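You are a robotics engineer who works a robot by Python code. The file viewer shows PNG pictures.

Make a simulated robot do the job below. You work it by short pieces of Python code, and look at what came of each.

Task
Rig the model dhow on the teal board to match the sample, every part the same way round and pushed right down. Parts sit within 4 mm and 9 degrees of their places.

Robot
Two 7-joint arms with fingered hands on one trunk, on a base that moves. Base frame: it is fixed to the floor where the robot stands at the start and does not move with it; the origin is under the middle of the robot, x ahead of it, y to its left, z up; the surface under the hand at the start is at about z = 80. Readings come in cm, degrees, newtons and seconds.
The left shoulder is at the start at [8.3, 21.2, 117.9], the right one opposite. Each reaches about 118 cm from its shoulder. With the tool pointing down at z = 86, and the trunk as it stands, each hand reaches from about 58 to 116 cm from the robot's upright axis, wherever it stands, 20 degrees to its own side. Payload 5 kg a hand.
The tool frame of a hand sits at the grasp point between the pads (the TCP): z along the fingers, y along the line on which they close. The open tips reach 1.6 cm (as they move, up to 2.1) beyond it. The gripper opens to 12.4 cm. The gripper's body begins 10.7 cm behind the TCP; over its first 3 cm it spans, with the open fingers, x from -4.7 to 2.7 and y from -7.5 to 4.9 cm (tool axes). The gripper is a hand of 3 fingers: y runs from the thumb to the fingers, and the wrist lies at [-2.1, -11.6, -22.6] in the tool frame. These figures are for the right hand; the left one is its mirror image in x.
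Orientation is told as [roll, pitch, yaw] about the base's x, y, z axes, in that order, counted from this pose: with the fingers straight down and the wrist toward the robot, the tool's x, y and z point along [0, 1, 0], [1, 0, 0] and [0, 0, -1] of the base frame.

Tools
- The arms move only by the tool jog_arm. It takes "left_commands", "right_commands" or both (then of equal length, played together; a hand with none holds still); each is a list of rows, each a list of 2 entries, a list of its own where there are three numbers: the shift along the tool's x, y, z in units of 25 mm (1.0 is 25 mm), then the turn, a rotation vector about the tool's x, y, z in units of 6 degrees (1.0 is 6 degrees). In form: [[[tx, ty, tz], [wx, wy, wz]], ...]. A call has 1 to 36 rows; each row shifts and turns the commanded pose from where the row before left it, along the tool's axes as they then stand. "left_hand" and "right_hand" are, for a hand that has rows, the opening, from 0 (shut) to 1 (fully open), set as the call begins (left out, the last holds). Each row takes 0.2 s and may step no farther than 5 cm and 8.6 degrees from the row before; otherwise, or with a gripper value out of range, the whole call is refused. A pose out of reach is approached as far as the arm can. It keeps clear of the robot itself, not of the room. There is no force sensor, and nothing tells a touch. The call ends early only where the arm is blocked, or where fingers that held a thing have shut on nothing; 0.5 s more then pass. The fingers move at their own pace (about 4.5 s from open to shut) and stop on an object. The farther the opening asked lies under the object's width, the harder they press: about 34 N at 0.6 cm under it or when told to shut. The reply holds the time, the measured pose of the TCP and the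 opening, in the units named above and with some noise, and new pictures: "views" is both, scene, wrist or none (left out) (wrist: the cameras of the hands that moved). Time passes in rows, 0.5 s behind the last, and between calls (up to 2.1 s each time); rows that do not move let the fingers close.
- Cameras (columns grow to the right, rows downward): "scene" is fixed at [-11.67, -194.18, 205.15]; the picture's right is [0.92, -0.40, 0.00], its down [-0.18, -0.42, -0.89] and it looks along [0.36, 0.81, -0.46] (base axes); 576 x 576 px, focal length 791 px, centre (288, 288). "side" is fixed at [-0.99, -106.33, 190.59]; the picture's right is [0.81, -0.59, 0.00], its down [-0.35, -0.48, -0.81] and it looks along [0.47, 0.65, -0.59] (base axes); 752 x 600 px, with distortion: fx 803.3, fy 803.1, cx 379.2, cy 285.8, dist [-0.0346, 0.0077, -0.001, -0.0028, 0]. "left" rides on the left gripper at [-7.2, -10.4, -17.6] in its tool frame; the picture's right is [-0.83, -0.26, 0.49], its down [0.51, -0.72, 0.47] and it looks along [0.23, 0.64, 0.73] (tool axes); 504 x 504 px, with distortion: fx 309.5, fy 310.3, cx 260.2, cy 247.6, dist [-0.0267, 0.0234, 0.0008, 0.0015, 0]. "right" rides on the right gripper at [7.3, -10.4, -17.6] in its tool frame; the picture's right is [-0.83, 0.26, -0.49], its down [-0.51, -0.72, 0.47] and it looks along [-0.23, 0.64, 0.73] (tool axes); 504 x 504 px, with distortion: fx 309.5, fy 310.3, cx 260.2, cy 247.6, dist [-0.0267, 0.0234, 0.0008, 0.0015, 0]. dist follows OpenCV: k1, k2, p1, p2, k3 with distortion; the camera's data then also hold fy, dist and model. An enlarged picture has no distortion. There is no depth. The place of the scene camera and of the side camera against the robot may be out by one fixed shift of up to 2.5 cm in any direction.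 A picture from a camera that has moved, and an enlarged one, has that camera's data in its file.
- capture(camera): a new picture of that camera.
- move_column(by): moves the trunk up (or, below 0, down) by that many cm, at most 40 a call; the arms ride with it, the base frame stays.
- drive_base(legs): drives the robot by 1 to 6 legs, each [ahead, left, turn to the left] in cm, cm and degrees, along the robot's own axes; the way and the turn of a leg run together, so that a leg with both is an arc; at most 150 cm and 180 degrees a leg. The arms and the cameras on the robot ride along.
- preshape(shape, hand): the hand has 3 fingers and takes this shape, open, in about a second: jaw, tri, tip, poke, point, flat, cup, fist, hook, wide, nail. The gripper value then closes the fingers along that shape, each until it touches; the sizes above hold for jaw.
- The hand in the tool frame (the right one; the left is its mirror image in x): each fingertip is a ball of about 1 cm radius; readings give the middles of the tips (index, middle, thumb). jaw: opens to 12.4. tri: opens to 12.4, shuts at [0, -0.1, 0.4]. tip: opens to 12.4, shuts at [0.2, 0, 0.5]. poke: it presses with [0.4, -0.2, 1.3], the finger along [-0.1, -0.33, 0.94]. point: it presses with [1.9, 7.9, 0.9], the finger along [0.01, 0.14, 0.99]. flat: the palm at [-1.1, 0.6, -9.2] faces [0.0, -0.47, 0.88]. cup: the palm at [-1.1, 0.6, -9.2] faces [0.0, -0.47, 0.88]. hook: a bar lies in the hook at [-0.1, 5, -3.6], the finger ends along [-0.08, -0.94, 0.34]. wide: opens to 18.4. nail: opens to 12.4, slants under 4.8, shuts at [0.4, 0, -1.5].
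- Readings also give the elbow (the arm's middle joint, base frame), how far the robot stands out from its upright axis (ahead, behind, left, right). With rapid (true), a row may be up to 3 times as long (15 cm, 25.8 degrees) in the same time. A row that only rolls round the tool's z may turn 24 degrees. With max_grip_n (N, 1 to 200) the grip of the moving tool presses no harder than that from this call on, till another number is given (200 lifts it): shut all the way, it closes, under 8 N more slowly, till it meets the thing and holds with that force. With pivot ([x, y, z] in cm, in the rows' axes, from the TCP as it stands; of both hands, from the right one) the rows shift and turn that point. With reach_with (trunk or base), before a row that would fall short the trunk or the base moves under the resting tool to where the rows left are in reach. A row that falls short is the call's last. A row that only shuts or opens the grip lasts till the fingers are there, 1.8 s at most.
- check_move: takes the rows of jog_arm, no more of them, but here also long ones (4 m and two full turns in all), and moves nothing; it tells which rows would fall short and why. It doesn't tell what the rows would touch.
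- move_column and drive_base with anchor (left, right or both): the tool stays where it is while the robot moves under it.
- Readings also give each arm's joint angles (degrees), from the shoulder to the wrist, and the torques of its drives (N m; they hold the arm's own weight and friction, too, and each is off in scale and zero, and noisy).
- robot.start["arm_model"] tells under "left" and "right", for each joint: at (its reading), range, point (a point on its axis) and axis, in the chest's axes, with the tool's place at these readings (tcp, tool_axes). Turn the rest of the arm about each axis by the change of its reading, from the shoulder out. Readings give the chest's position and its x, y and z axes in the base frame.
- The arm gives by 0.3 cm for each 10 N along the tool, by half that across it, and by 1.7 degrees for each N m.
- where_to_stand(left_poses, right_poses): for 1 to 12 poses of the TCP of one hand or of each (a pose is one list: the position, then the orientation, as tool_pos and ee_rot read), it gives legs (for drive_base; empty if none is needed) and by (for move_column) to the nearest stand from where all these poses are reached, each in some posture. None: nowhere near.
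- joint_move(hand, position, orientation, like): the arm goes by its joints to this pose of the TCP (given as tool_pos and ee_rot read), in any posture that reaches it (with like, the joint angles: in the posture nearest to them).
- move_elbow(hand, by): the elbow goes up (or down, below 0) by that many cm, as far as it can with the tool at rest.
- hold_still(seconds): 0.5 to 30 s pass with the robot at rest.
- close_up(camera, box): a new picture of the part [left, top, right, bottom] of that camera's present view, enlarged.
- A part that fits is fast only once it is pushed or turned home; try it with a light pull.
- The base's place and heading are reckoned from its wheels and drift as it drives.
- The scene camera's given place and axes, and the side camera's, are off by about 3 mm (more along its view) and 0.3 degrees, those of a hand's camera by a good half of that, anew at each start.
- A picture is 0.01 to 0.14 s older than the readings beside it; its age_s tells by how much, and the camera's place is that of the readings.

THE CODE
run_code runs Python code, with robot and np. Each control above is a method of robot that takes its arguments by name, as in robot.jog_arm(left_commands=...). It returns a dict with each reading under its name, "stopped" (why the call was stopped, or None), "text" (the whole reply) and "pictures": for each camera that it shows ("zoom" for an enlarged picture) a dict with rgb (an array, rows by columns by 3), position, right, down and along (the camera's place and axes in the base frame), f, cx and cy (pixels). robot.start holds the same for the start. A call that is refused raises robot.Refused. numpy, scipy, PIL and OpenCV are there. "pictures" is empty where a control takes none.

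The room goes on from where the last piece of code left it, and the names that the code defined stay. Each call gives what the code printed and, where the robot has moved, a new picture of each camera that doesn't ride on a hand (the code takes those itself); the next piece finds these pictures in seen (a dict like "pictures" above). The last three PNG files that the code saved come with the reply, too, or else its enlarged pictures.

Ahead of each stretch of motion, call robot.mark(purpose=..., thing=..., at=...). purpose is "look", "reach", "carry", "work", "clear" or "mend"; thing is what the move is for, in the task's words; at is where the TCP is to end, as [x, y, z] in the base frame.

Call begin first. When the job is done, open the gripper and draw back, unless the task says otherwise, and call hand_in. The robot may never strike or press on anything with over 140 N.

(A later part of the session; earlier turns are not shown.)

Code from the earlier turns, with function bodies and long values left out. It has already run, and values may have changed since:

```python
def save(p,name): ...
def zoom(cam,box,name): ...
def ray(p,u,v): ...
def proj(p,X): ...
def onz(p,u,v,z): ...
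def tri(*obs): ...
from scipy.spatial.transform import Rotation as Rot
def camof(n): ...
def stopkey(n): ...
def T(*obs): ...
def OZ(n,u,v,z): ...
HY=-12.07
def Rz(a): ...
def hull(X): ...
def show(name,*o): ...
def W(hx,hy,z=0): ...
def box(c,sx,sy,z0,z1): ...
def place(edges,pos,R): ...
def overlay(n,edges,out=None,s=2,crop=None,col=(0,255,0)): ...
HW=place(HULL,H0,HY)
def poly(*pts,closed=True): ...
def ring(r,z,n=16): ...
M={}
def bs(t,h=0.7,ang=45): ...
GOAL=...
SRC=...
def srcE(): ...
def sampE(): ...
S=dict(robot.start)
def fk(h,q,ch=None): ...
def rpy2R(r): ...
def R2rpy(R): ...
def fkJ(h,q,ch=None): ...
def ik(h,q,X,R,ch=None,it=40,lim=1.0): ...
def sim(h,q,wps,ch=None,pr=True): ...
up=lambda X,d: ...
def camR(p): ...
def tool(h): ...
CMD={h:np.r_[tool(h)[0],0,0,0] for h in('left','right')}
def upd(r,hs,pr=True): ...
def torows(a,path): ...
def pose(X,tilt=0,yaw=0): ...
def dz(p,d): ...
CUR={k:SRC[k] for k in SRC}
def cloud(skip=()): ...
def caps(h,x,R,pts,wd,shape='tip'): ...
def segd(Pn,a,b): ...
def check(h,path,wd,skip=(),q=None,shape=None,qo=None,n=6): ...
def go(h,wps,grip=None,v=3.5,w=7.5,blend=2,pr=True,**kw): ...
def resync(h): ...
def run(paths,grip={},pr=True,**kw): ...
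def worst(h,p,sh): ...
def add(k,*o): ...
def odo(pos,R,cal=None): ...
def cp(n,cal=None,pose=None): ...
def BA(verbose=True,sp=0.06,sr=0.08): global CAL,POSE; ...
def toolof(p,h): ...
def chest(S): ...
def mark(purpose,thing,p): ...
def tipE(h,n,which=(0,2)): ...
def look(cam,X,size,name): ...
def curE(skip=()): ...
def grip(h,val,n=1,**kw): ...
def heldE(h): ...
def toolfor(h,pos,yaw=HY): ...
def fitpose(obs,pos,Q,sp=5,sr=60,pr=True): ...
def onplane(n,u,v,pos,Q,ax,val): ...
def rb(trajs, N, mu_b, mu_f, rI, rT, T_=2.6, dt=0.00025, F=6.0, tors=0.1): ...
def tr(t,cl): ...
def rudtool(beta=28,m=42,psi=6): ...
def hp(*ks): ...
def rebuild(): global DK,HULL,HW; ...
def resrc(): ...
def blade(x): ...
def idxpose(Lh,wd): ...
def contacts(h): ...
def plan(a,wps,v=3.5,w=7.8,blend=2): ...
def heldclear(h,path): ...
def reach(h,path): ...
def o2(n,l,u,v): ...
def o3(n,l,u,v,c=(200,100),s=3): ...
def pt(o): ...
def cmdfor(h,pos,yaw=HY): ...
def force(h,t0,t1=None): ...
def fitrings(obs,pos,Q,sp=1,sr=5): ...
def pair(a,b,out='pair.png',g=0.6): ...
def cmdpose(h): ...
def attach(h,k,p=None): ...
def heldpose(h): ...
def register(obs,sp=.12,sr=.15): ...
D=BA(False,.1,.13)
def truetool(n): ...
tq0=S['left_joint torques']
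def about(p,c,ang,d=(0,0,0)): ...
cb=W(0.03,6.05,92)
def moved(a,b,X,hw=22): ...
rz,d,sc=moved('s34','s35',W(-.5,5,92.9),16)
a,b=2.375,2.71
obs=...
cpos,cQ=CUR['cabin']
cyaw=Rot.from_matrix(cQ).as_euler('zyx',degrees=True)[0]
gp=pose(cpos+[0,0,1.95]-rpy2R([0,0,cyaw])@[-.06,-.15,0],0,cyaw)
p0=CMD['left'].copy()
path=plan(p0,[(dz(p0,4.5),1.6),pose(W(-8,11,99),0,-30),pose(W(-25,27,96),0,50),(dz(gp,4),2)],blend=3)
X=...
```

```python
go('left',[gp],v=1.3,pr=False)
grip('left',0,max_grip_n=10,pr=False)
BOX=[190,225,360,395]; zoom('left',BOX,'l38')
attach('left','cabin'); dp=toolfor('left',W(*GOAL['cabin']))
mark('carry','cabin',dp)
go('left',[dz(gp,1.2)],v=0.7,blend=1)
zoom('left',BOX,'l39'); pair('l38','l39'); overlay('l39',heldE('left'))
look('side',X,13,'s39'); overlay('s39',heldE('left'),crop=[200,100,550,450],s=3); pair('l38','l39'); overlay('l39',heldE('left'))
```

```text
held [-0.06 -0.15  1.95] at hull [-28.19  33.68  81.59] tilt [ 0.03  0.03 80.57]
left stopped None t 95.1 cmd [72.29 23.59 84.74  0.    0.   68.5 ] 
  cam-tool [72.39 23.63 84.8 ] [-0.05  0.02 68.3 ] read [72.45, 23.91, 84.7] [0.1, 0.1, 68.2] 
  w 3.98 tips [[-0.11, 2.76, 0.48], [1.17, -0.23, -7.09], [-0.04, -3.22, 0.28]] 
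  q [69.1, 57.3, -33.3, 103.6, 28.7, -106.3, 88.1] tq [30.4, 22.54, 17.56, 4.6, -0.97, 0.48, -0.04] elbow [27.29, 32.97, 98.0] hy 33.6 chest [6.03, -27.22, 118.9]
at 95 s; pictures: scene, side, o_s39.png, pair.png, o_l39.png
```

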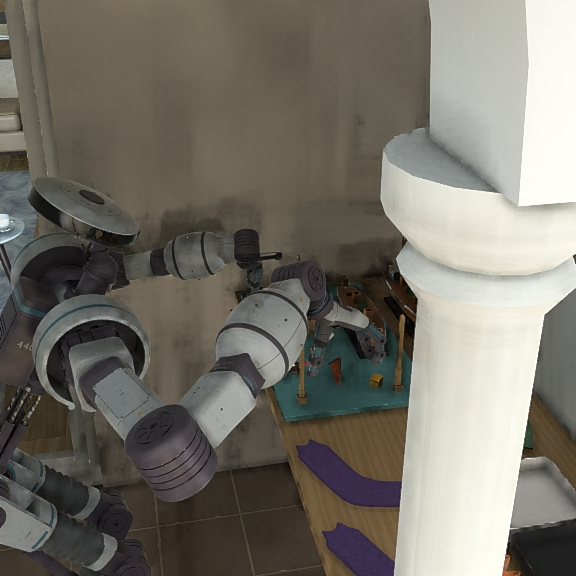

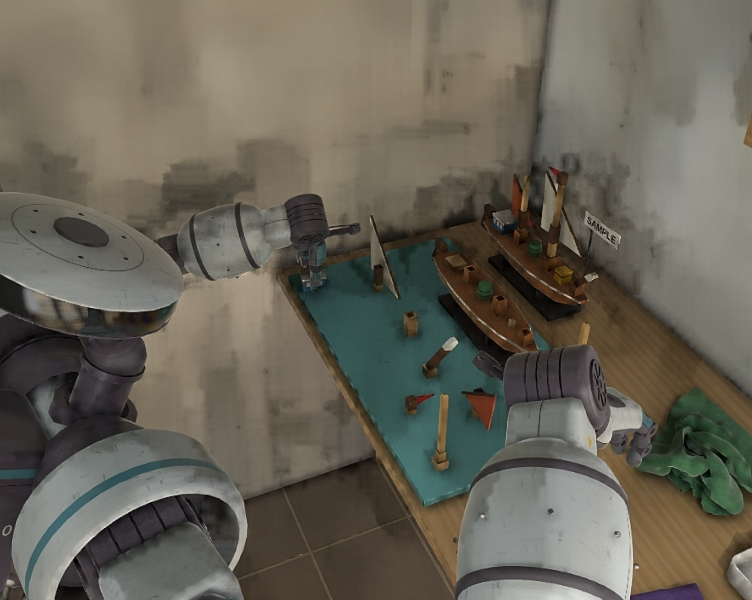

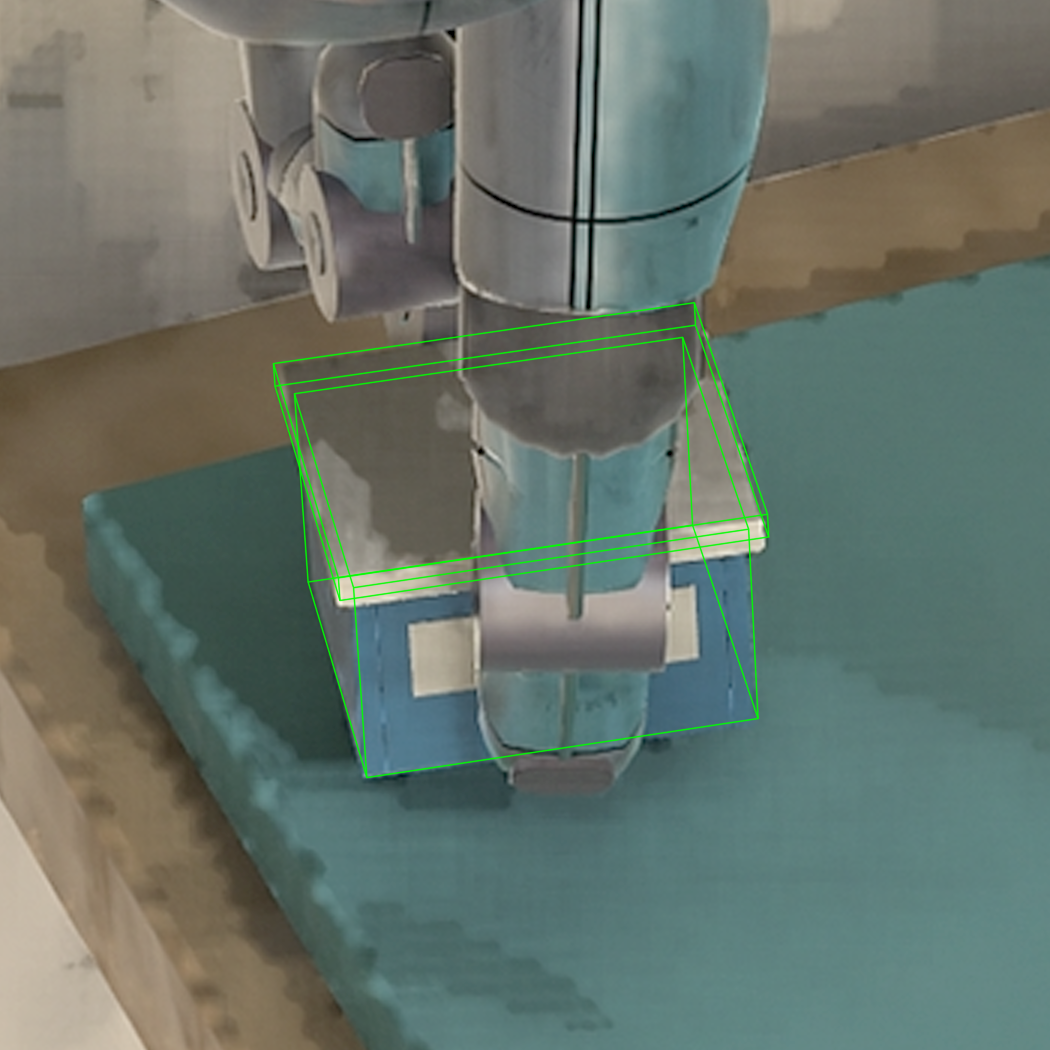

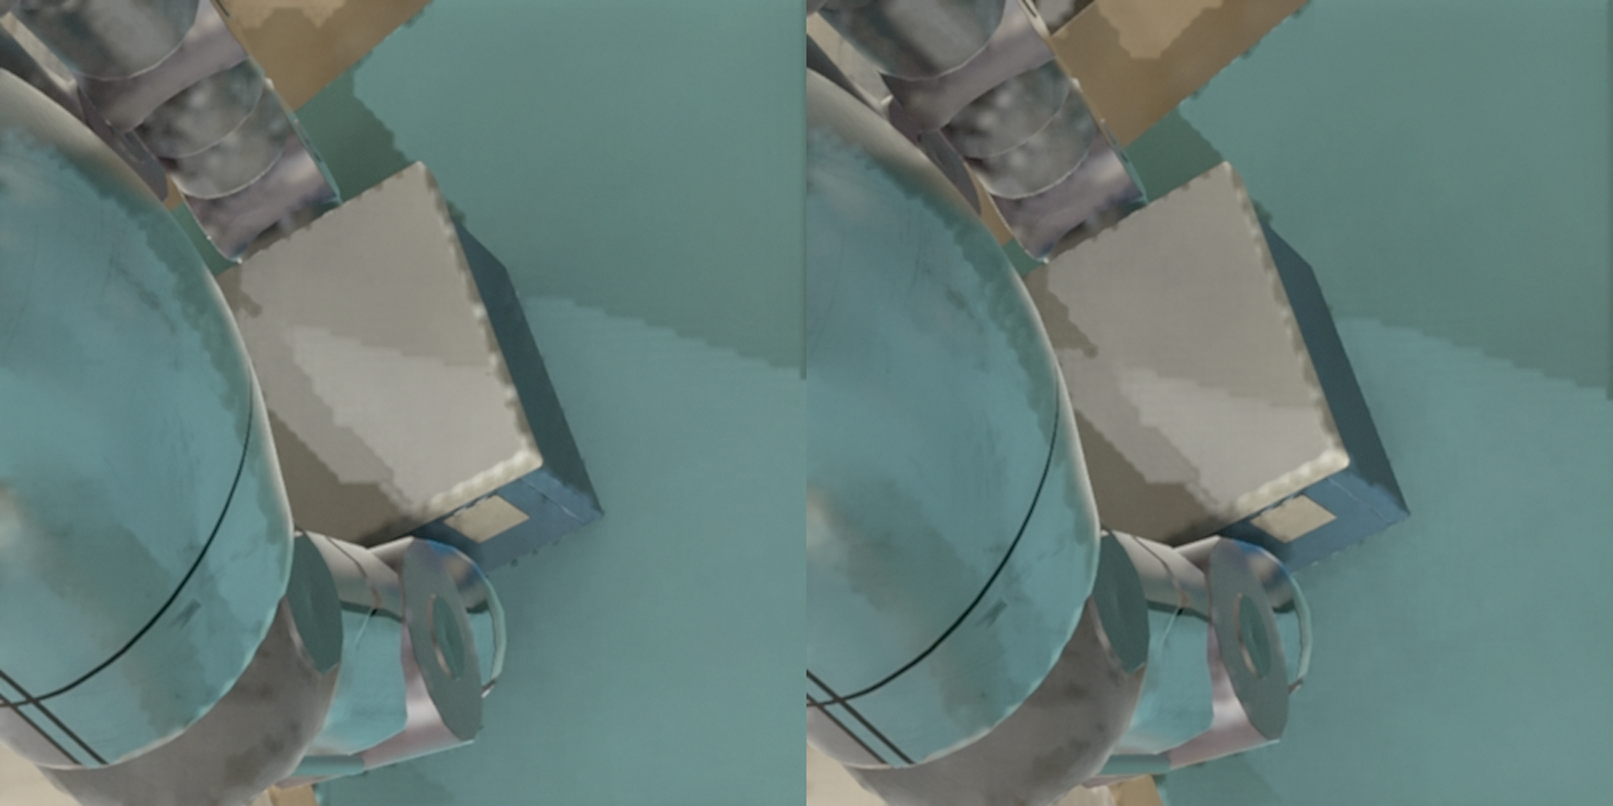

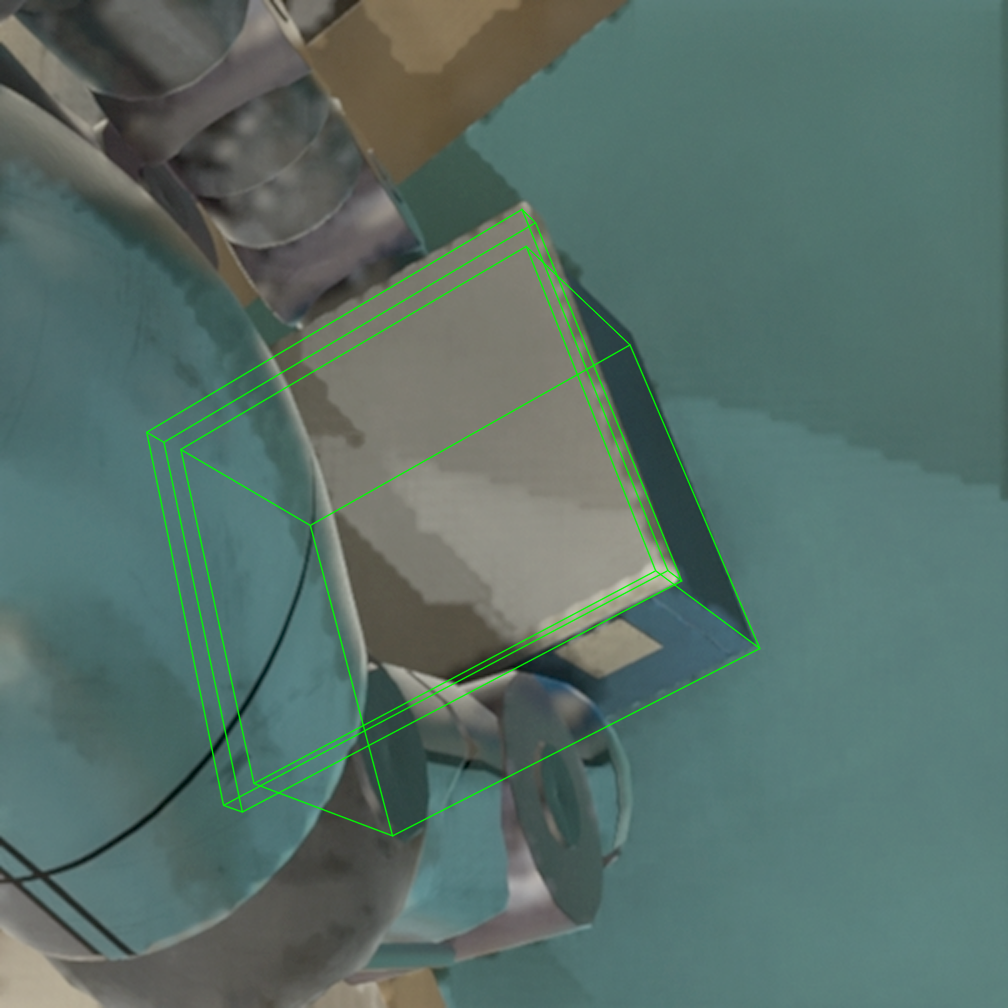

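```python
path=plan(CMD['left'],[(dz(gp,5),2),pose(W(-22,20,97),0,25),pose(W(-3,18.5,97),0,HY),(dz(dp,2.0),1.5)],blend=3)
check('left',path,4.2,skip=['cabin']); heldclear('left',path)
if reach('left',path):
    run({'left':path}); tq0=S['left_joint torques']
    X=heldpose('left')[0]
    look('left',X,17,'l40'); look('side',X,12,'s40'); look('scene',X,12,'c40')
    overlay('l40',HW+heldE('left')); overlay('s40',HW+heldE('left'),crop=[220,150,540,420],s=4); overlay('l40',[],out='o_c.png')
```

```text
rows 19 ikerr 0.01 q [ 95  35 -42  70  52 -74   8] elb [ 46.  19. 103.] [('table', (1.6, 'idx', 0)), ('hull', (1.8, 'thumb', 18)), ('rudder', (5.0, 'thumb', 18)), ('white', (6.6, 'idx', 9)), ('wall', (7.8, 'palm', 0)), ('barrel', (10.1, 'idx', 15))]
held clear [('hull', (1.0, 18)), ('rudder', (2.9, 17)), ('white', (5.4, 10)), ('barrel', (8.4, 16))]
every row is in reach
left stopped None t 99.2 cmd [ 96.92   2.75  93.83  -0.04   0.02 -12.07] 
  cam-tool [97.01  2.67 93.86] [ -0.32   0.02 -11.99] read [97.1, 3.0, 93.88] [-0.3, 0.1, -12.2] 
  w 3.97 tips [[-0.11, 2.76, 0.48], [1.17, -0.23, -7.09], [-0.04, -3.22, 0.28]] 
  q [95.3, 34.7, -41.3, 69.6, 52.1, -74.0, 7.4] tq [45.45, 9.56, 15.82, 7.61, -0.03, 1.41, -0.03] elbow [45.31, 18.95, 102.3] hy 23.7 chest [5.9, -27.36, 118.99]
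at 99 s; pictures: scene, side, o_l40.png, o_s40.png, o_c.png
```

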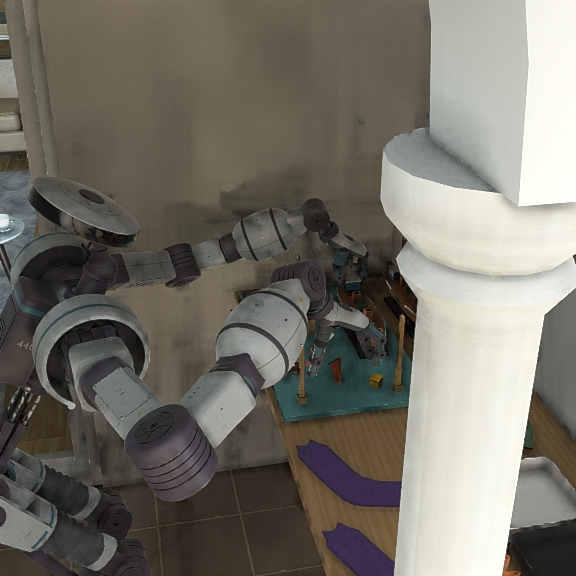

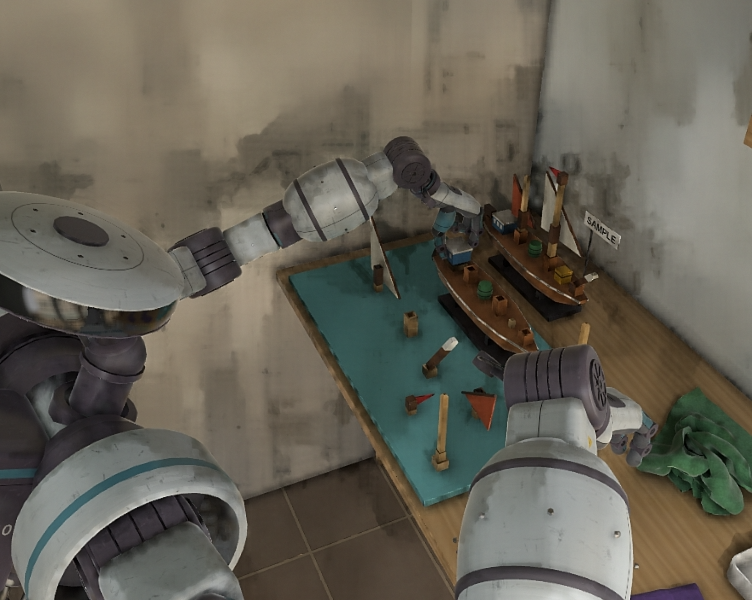

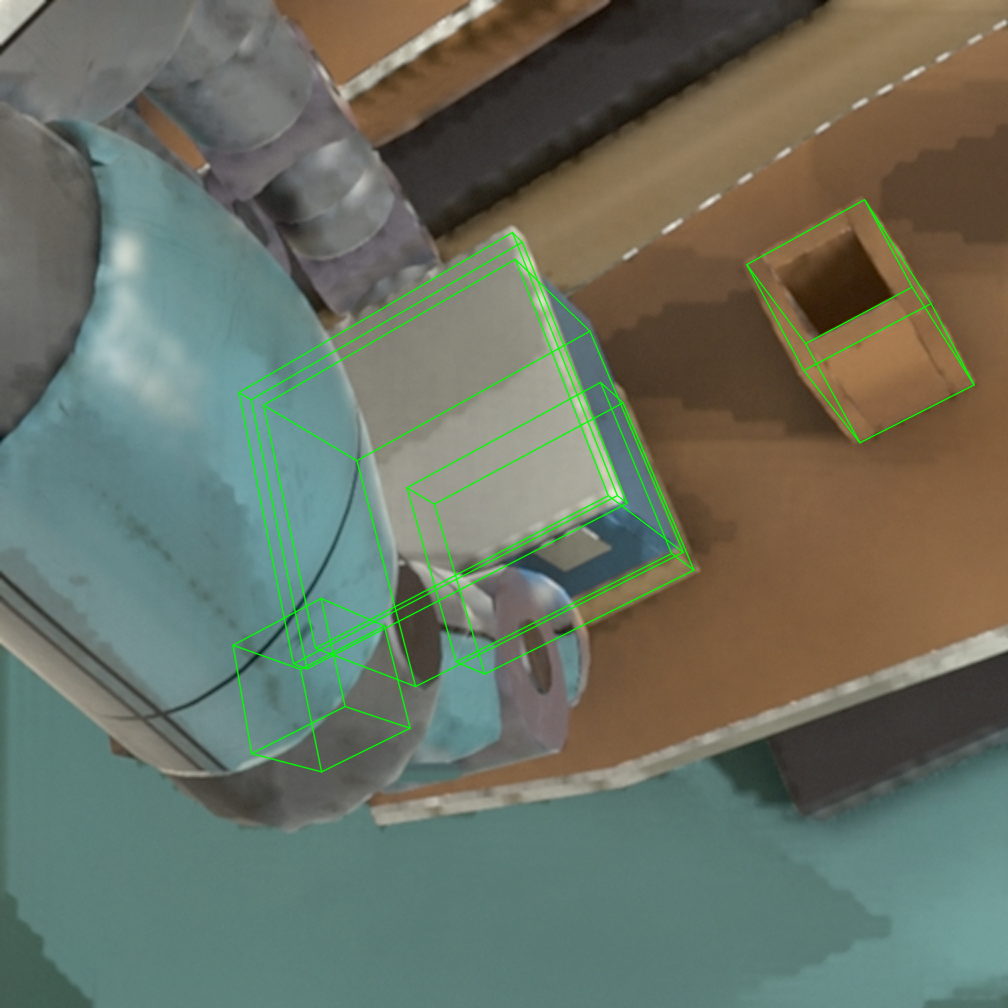

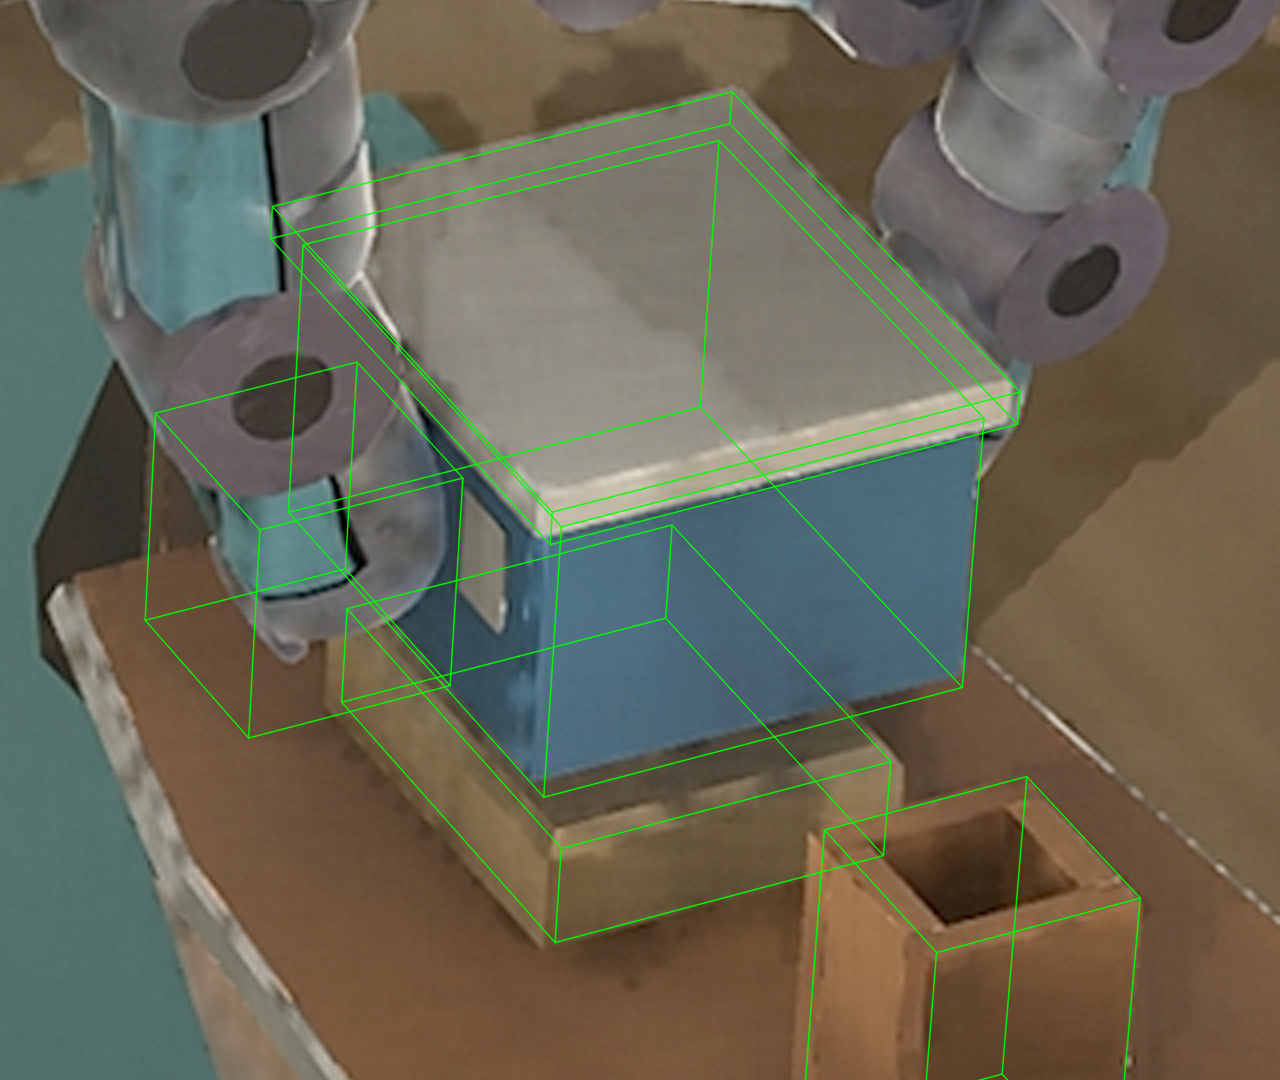

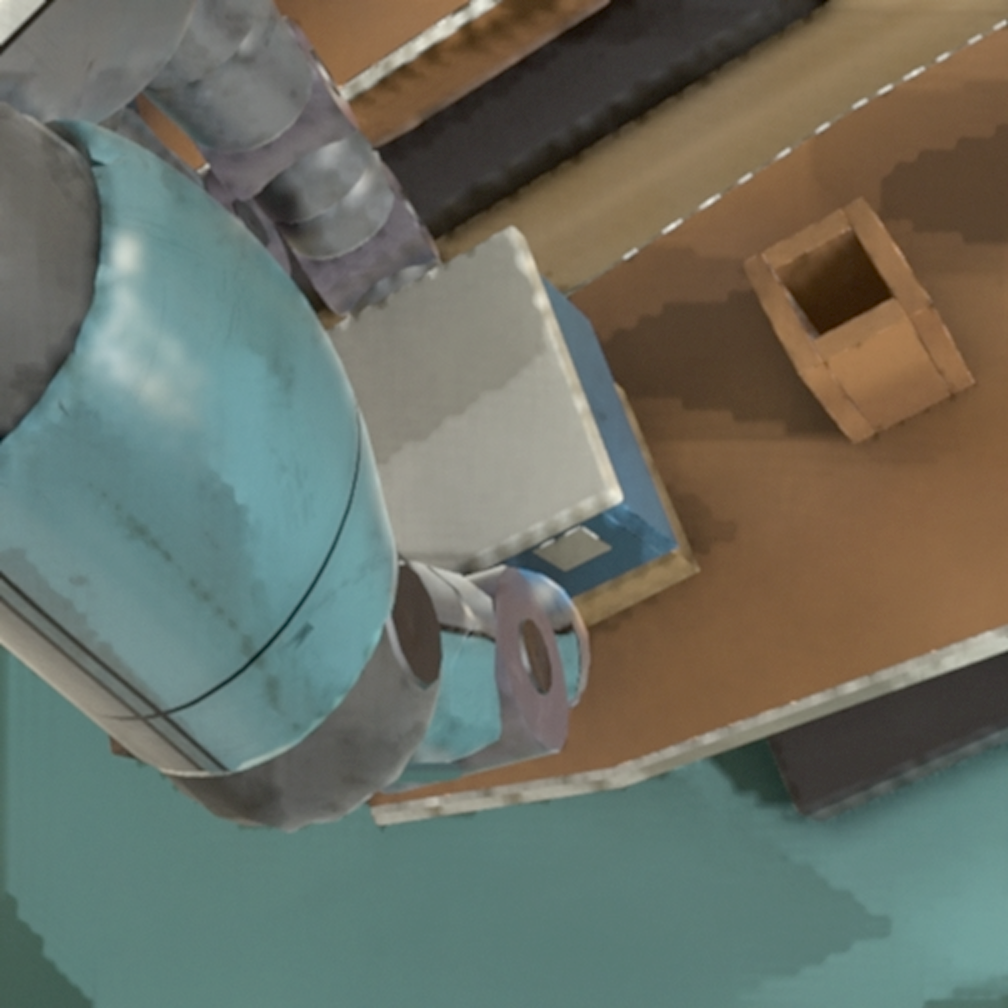

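```python
c=(220,150)
register([o2('l40',D['mz_fs'][0],744,263),o2('l40',D['mz_fb'][0],861,197),o2('l40',D['mz_ns'][0],805,370),o2('l40',D['mz_nb'][0],931,303)])
print('plinth nb',hull(T(pt(o2('l40',0,699,570)),pt(o3('s40',0,542,950,c,4)))[0]),hp('pl_bns'),GOAL['cabin'])
a,b=2.375,2.71
obs=[o2('l40',(a,-b,3.3),513,225),o2('l40',(-a,-b,2.95),625,500),o2('l40',(-2.15,-2.5,0),679,548),o2('l40',(2.15,-2.5,0),587,319),o3('s40',(a,b,3.3),733,84,c,4),o3('s40',(a,-b,2.95),1022,419,c,4),o3('s40',(-a,-b,2.95),541,540,c,4),o3('s40',(-2.15,-2.5,0),535,782,c,4),o3('s40',(2.15,-2.5,0),961,674,c,4)]
attach('left','cabin',fitpose(obs,*heldpose('left'),sp=.3,sr=1.5))
dp=toolfor('left',W(*GOAL['cabin'])); print(dp)
go('left',[(dz(dp,1.5),.4),(dz(dp,0.75),.25)],w=2,blend=1); print('F',force('left',tq0))
look('side',X,12,'s41'); overlay('s41',heldE('left'),crop=[220,150,540,420],s=4)
```

```text
reg [-0.    0.01 -0.02  0.01  0.   -0.03] [4.7 2.  1.1 4.9]
plinth nb [-1.76 16.37 89.89] [-1.74 20.66 89.8 ] (np.float64(0.059410362998961116), np.float64(18.542827603383156), np.float64(89.87797167947333))
shift [ 0.01 -0.04  0.15] turn [ 0.1  -0.51 -0.61] sd [0.06 0.04 0.06 0.73 0.65 0.54] px [1.  0.6 1.1 3.3 1.9 1.6 2.1 2.4 1.1]
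held [-0.1  -0.14  1.8 ] at hull [ 0.07 18.51 92.03] tilt [ 0.2  -0.48 -0.61]
[ 96.92   2.79  91.68  -0.23   0.5  -11.46]
left stopped None t 100.6 cmd [ 96.92   2.79  92.43  -0.23   0.5  -11.46] 
  cam-tool [97.12  2.56 92.51] [ -0.23   0.39 -11.59] read [97.0, 3.16, 92.45] [-0.2, 0.4, -11.6] 
  w 3.97 tips [[-0.11, 2.76, 0.48], [1.17, -0.23, -7.09], [-0.04, -3.22, 0.28]] 
  q [94.5, 34.5, -41.5, 69.4, 51.5, -73.5, 7.9] tq [44.49, 9.17, 14.52, 5.35, 0.07, 1.37, -0.12] elbow [45.49, 19.12, 102.04] hy 23.9 chest [5.9, -27.35, 118.99]
F [-1.42 -0.07  2.73]
at 101 s; pictures: scene, side, s41.png, o_s41.png
```

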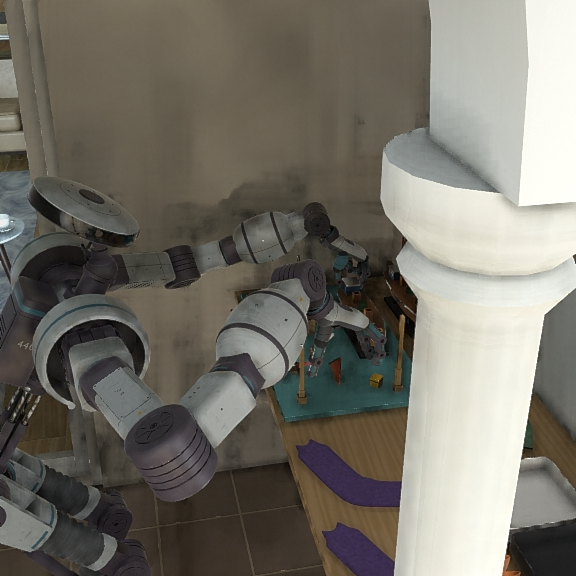

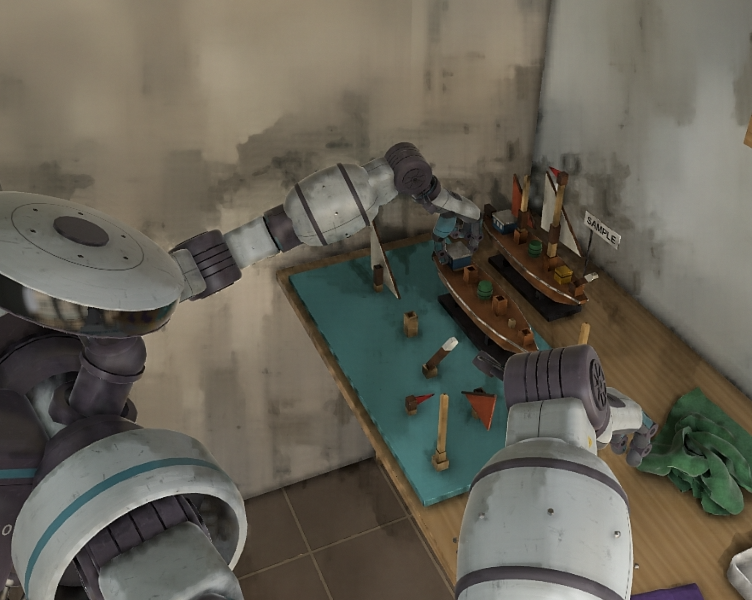

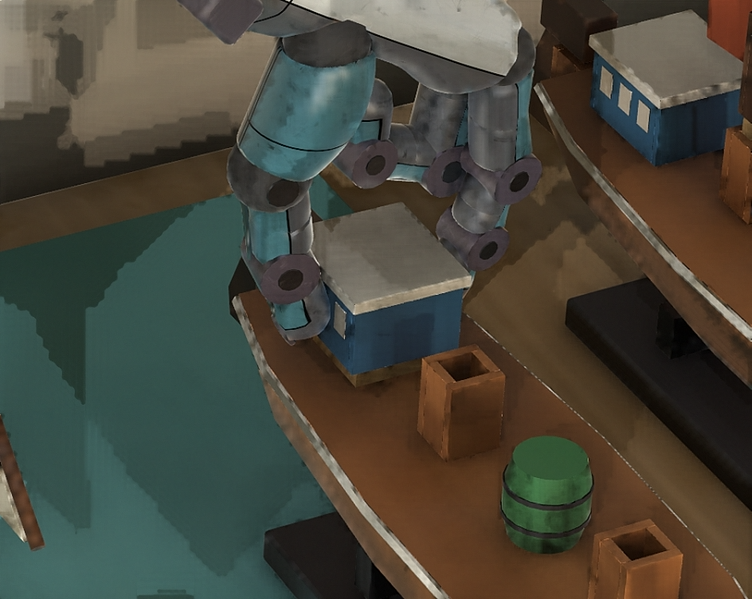

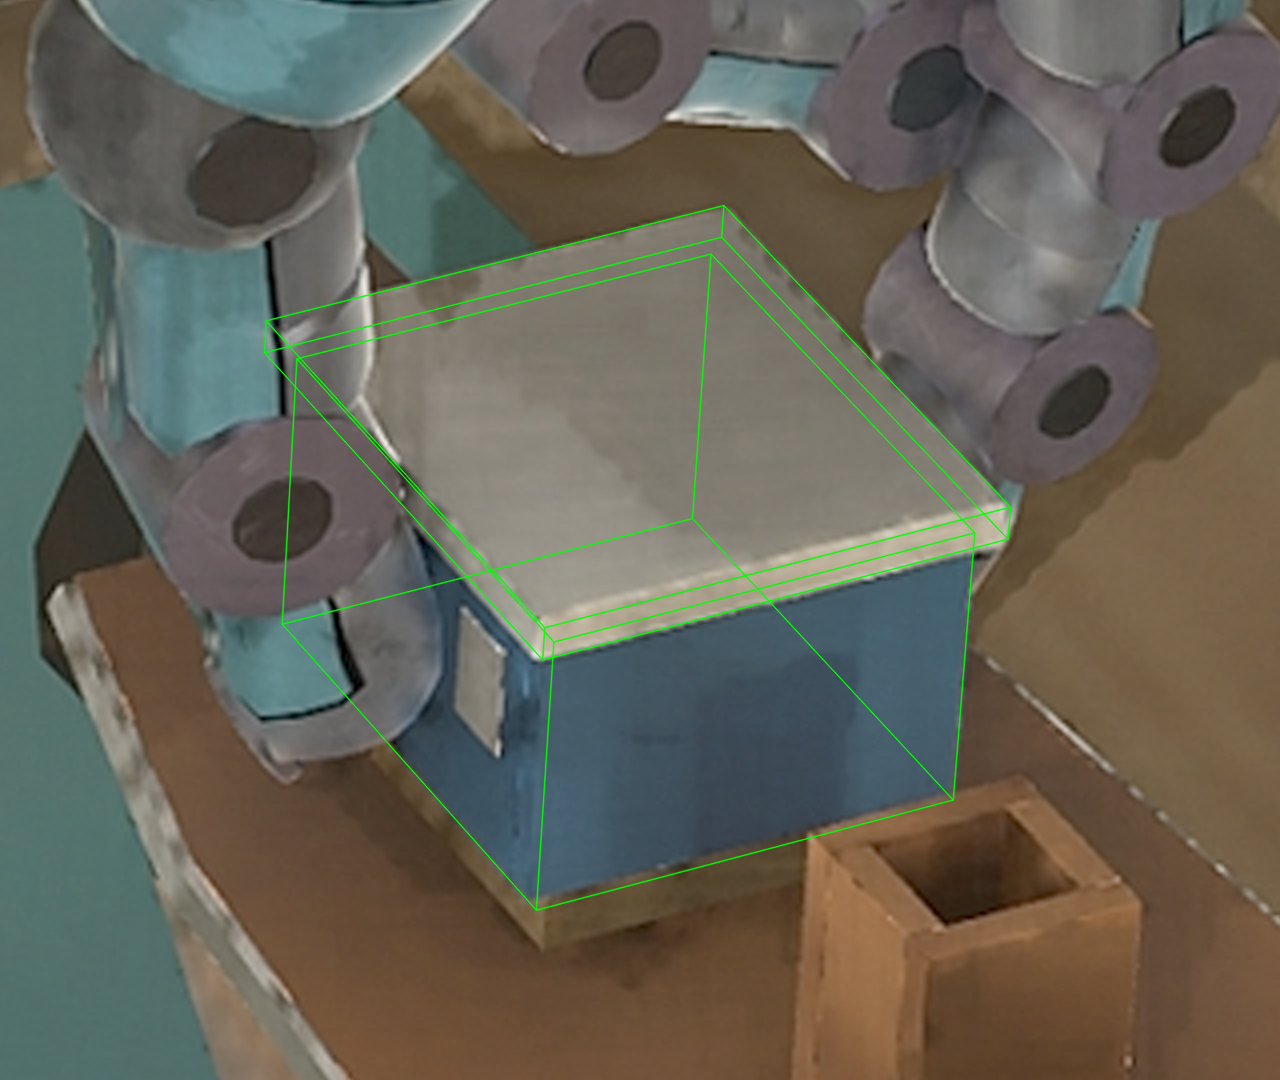

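```python
mark('work','cabin',dp)
go('left',[(dz(dp,-0.5),.35)],blend=1,grip=0,max_grip_n=18); print('F',force('left',tq0))
CUR['cabin']=(W(*GOAL['cabin']),HY)
look('side',X,12,'s42'); overlay('s42',curE(),crop=[220,150,540,420],s=4)
resrc(); bpos=W(*(hp('bowh_b')+[1.1,1.1,0.03])); bQ=Rz(HY+90); print(hull(bpos),hp('bowh_t'))
for nm,a_,b_ in[('wUL',(262,182),(429,308)),('wUR',(300,213),(447,331)),('wLR',(341,199),(487,329)),('tUL',(318,113),(477,256)),('tUR',(353,144),(495,279)),('topL',(345,100),(503,249)),('topR',(382,130),(522,273)),('tLR',(386,139),(527,283)),('bL',(153,310),(336,410)),('bR',(190,342),(353,432)),('heel',(253,305),(404,417))]:
    Xb,e=T(('r_bow',*a_),('s1_r',*b_)); print(nm,bQ.T@(Xb-bpos),e)
```

```text
left stopped None t 101.8 cmd [ 96.92   2.79  91.18  -0.23   0.5  -11.46] 
  cam-tool [96.93  2.74 91.6 ] [ -0.16  -0.01 -11.46] read [96.91, 3.04, 91.56] [-0.1, 0.1, -11.6] 
  w 3.72 tips [[-0.06, 2.63, 0.53], [1.17, -0.23, -7.09], [0.03, -3.11, 0.28]] 
  q [93.8, 34.5, -41.4, 69.4, 51.2, -72.7, 7.8] tq [40.81, 8.0, 11.1, 5.74, 0.16, 0.56, -0.17] elbow [45.21, 18.73, 101.57] hy 23.4 chest [5.96, -27.17, 118.94]
F [0.49 0.95 6.47]
[-16.86  -2.97  81.78] [-17.97  -1.82  83.6 ]
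wUL [ 0.64 -2.73  5.8 ] [0.01, 0.01]
wUR [-0.62 -2.74  5.79] [0.01, 0.01]
wLR [-0.61 -4.24  5.33] [0.01, 0.01]
tUL [ 0.69 -4.46  7.44] [0.03, 0.03]
tUR [-0.45 -4.52  7.3 ] [0.02, 0.02]
topL [ 0.69 -5.42  7.39] [0.01, 0.01]
topR [-0.48 -5.52  7.24] [0.03, 0.03]
tLR [-0.5  -5.72  6.75] [0.02, 0.02]
bL [0.83 0.44 2.31] [0.05, 0.05]
bR [-0.52  0.52  2.45] [0.01, 0.01]
heel [-0.62 -1.39  2.57] [0.1, 0.1]
at 102 s; pictures: scene, side, s42.png, o_s42.png
```

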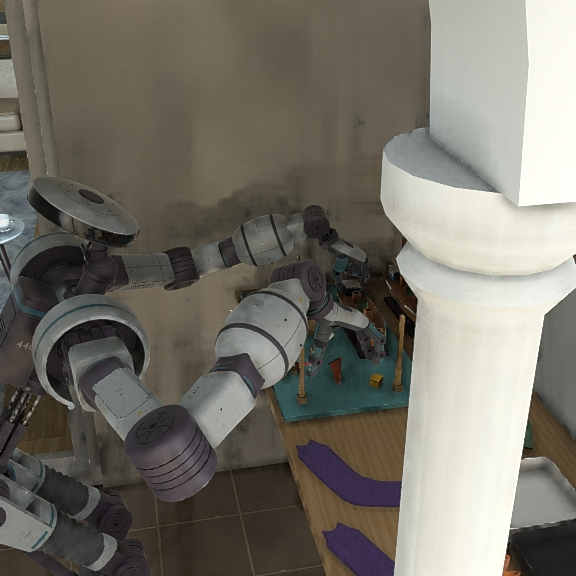

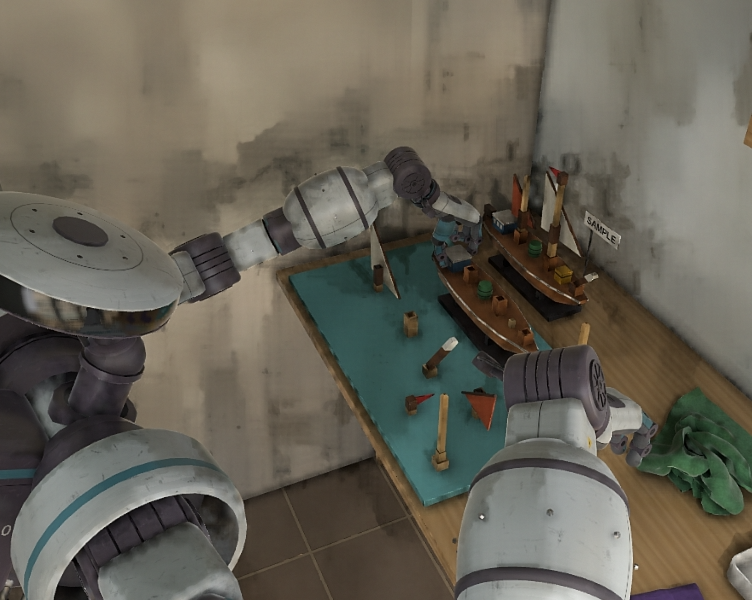

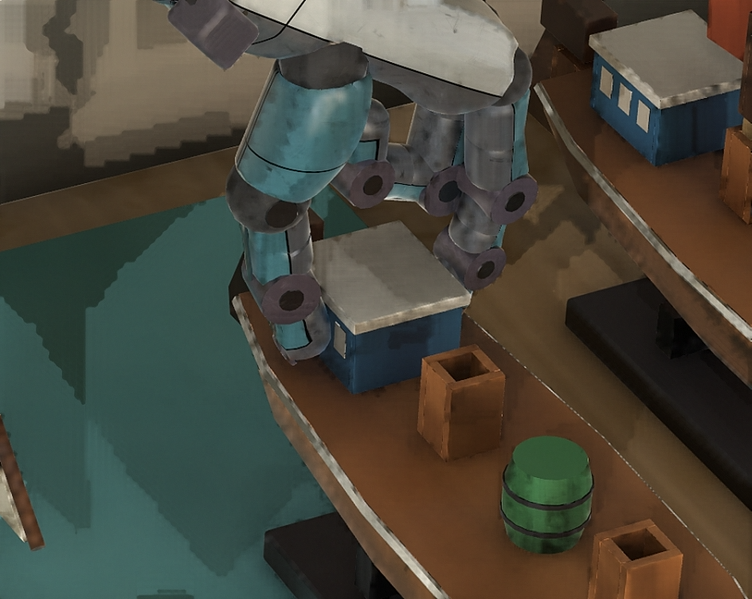

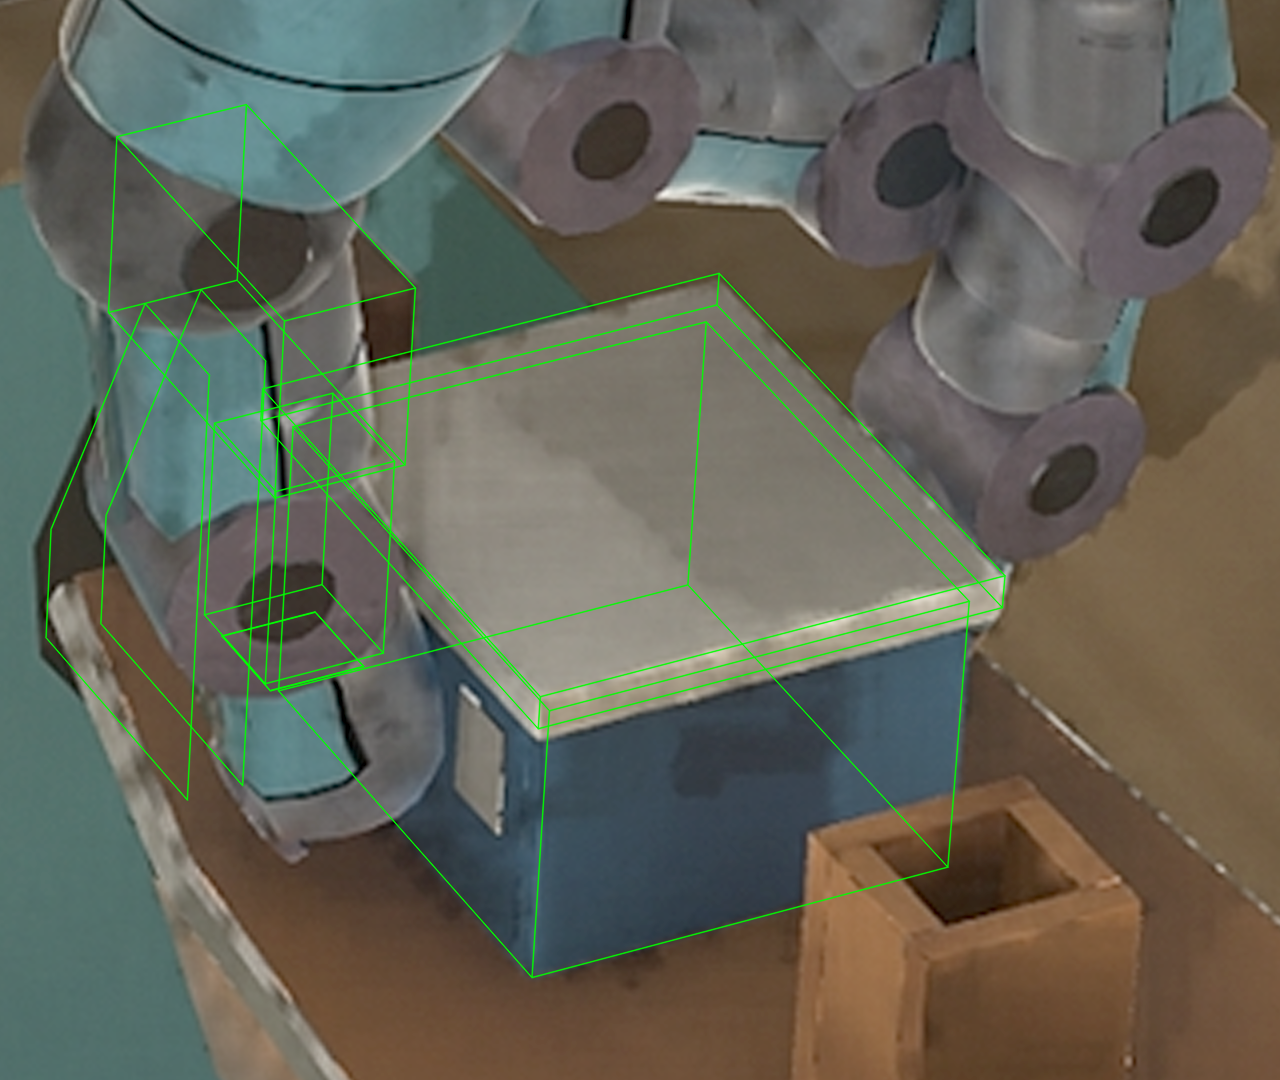

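```python
for c in ['scene','side','left']:
    p=robot.capture(camera=c)['pictures'][c]; save(p,'now_'+c+'.png')
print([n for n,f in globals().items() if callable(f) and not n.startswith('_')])
print({k:S[k] for k in S if k not in('pictures','text')})
```

```text
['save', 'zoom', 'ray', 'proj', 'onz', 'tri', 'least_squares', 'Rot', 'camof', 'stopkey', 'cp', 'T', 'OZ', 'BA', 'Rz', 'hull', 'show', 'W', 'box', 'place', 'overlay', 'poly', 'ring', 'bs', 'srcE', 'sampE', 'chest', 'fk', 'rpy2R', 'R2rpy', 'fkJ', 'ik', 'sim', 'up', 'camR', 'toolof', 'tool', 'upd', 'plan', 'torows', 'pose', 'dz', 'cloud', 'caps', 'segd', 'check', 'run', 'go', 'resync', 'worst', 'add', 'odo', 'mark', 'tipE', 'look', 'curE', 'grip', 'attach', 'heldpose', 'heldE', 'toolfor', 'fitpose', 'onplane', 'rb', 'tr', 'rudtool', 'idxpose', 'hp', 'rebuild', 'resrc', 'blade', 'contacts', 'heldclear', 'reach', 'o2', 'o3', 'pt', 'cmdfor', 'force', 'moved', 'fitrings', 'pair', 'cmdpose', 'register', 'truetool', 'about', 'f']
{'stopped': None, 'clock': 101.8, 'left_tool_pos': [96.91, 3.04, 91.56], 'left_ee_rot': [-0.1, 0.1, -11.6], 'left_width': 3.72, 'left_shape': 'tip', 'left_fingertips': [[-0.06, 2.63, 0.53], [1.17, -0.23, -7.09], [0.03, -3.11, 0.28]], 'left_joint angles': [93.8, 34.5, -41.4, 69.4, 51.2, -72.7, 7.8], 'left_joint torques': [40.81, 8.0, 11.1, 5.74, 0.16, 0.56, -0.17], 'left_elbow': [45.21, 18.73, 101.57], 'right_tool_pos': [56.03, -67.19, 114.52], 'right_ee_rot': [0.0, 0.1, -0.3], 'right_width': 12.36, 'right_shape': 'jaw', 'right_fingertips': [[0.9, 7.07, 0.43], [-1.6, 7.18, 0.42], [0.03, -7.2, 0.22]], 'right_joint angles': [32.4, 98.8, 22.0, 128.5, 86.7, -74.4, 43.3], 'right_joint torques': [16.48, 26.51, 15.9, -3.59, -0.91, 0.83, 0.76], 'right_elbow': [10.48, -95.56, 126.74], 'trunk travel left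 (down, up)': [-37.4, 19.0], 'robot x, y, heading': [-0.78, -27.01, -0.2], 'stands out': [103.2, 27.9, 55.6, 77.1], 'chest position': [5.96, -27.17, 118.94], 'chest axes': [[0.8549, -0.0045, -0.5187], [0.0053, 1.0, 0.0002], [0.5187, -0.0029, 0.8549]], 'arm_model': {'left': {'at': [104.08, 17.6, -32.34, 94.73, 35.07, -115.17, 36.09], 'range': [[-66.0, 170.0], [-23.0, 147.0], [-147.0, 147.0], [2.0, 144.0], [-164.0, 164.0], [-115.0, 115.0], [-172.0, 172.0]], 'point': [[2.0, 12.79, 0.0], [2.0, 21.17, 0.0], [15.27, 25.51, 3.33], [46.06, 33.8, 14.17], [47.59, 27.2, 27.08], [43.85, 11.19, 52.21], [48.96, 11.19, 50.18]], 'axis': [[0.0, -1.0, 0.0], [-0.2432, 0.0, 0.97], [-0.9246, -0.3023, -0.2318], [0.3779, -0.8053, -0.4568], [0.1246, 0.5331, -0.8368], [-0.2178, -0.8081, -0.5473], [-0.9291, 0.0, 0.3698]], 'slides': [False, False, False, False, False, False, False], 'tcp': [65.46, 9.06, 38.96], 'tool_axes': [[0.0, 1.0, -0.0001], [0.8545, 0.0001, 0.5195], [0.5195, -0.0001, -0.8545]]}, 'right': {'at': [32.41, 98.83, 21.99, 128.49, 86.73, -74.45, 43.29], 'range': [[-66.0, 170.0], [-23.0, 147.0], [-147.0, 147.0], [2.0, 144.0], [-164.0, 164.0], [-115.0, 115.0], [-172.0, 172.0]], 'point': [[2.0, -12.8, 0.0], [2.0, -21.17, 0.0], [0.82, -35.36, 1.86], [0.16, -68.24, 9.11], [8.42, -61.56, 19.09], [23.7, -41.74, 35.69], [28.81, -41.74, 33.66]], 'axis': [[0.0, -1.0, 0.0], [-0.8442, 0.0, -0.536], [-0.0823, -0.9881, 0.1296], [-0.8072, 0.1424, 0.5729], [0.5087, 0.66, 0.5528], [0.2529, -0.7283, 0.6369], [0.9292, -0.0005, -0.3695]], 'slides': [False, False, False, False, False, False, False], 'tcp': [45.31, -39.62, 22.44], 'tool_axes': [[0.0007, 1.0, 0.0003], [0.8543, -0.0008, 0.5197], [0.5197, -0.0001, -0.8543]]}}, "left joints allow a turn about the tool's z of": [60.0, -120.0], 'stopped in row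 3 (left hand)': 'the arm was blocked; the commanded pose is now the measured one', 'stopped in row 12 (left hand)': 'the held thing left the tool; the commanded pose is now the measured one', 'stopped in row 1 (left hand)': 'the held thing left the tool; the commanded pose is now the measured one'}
at 102 s; pictures: now_scene.png, now_side.png, now_left.png
```

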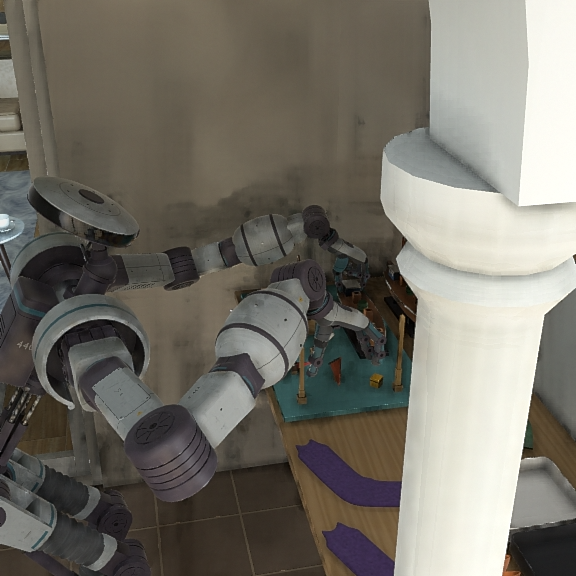

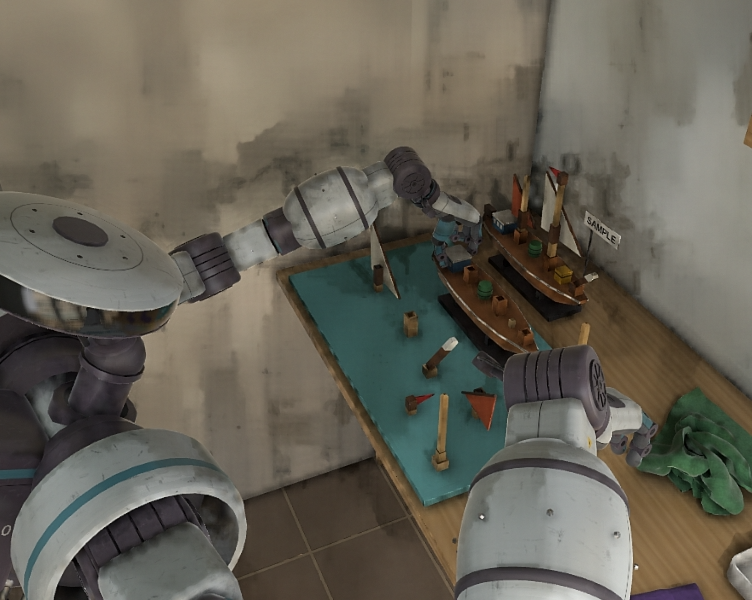

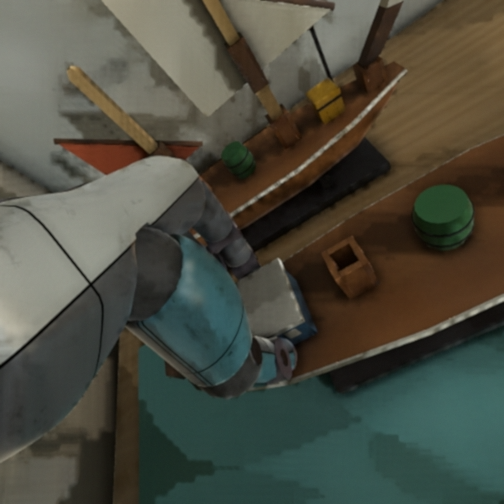

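```python
print(bpos,hull(bpos),bQ)
prof=[(0.55,2.4),(-4.5,7.35),(-5.5,7.3),(-5.72,6.75),(-1.39,2.57),(-0.6,2.4)]
E=box((0,0),1.24,1.24,0,2.4)
for sx in(-.63,.63): E+=poly(*[(sx,y,z) for y,z in prof])
for y,z in prof: E+=[np.array([(-.63,y,z),(.63,y,z)])]
M['bowsprit']=E
look('side',bpos+[2,0,3.5],14,'s_43')
overlay('s_43',place(M['bowsprit'],bpos,bQ),s=2)
```

```text
[ 75.71 -14.78  81.78] [-16.86  -2.97  81.78] [[ 0.21 -0.98  0.  ]
 [ 0.98  0.21  0.  ]
 [ 0.    0.    1.  ]]
at 102 s; pictures: s_43.png, o_s_43.png
```

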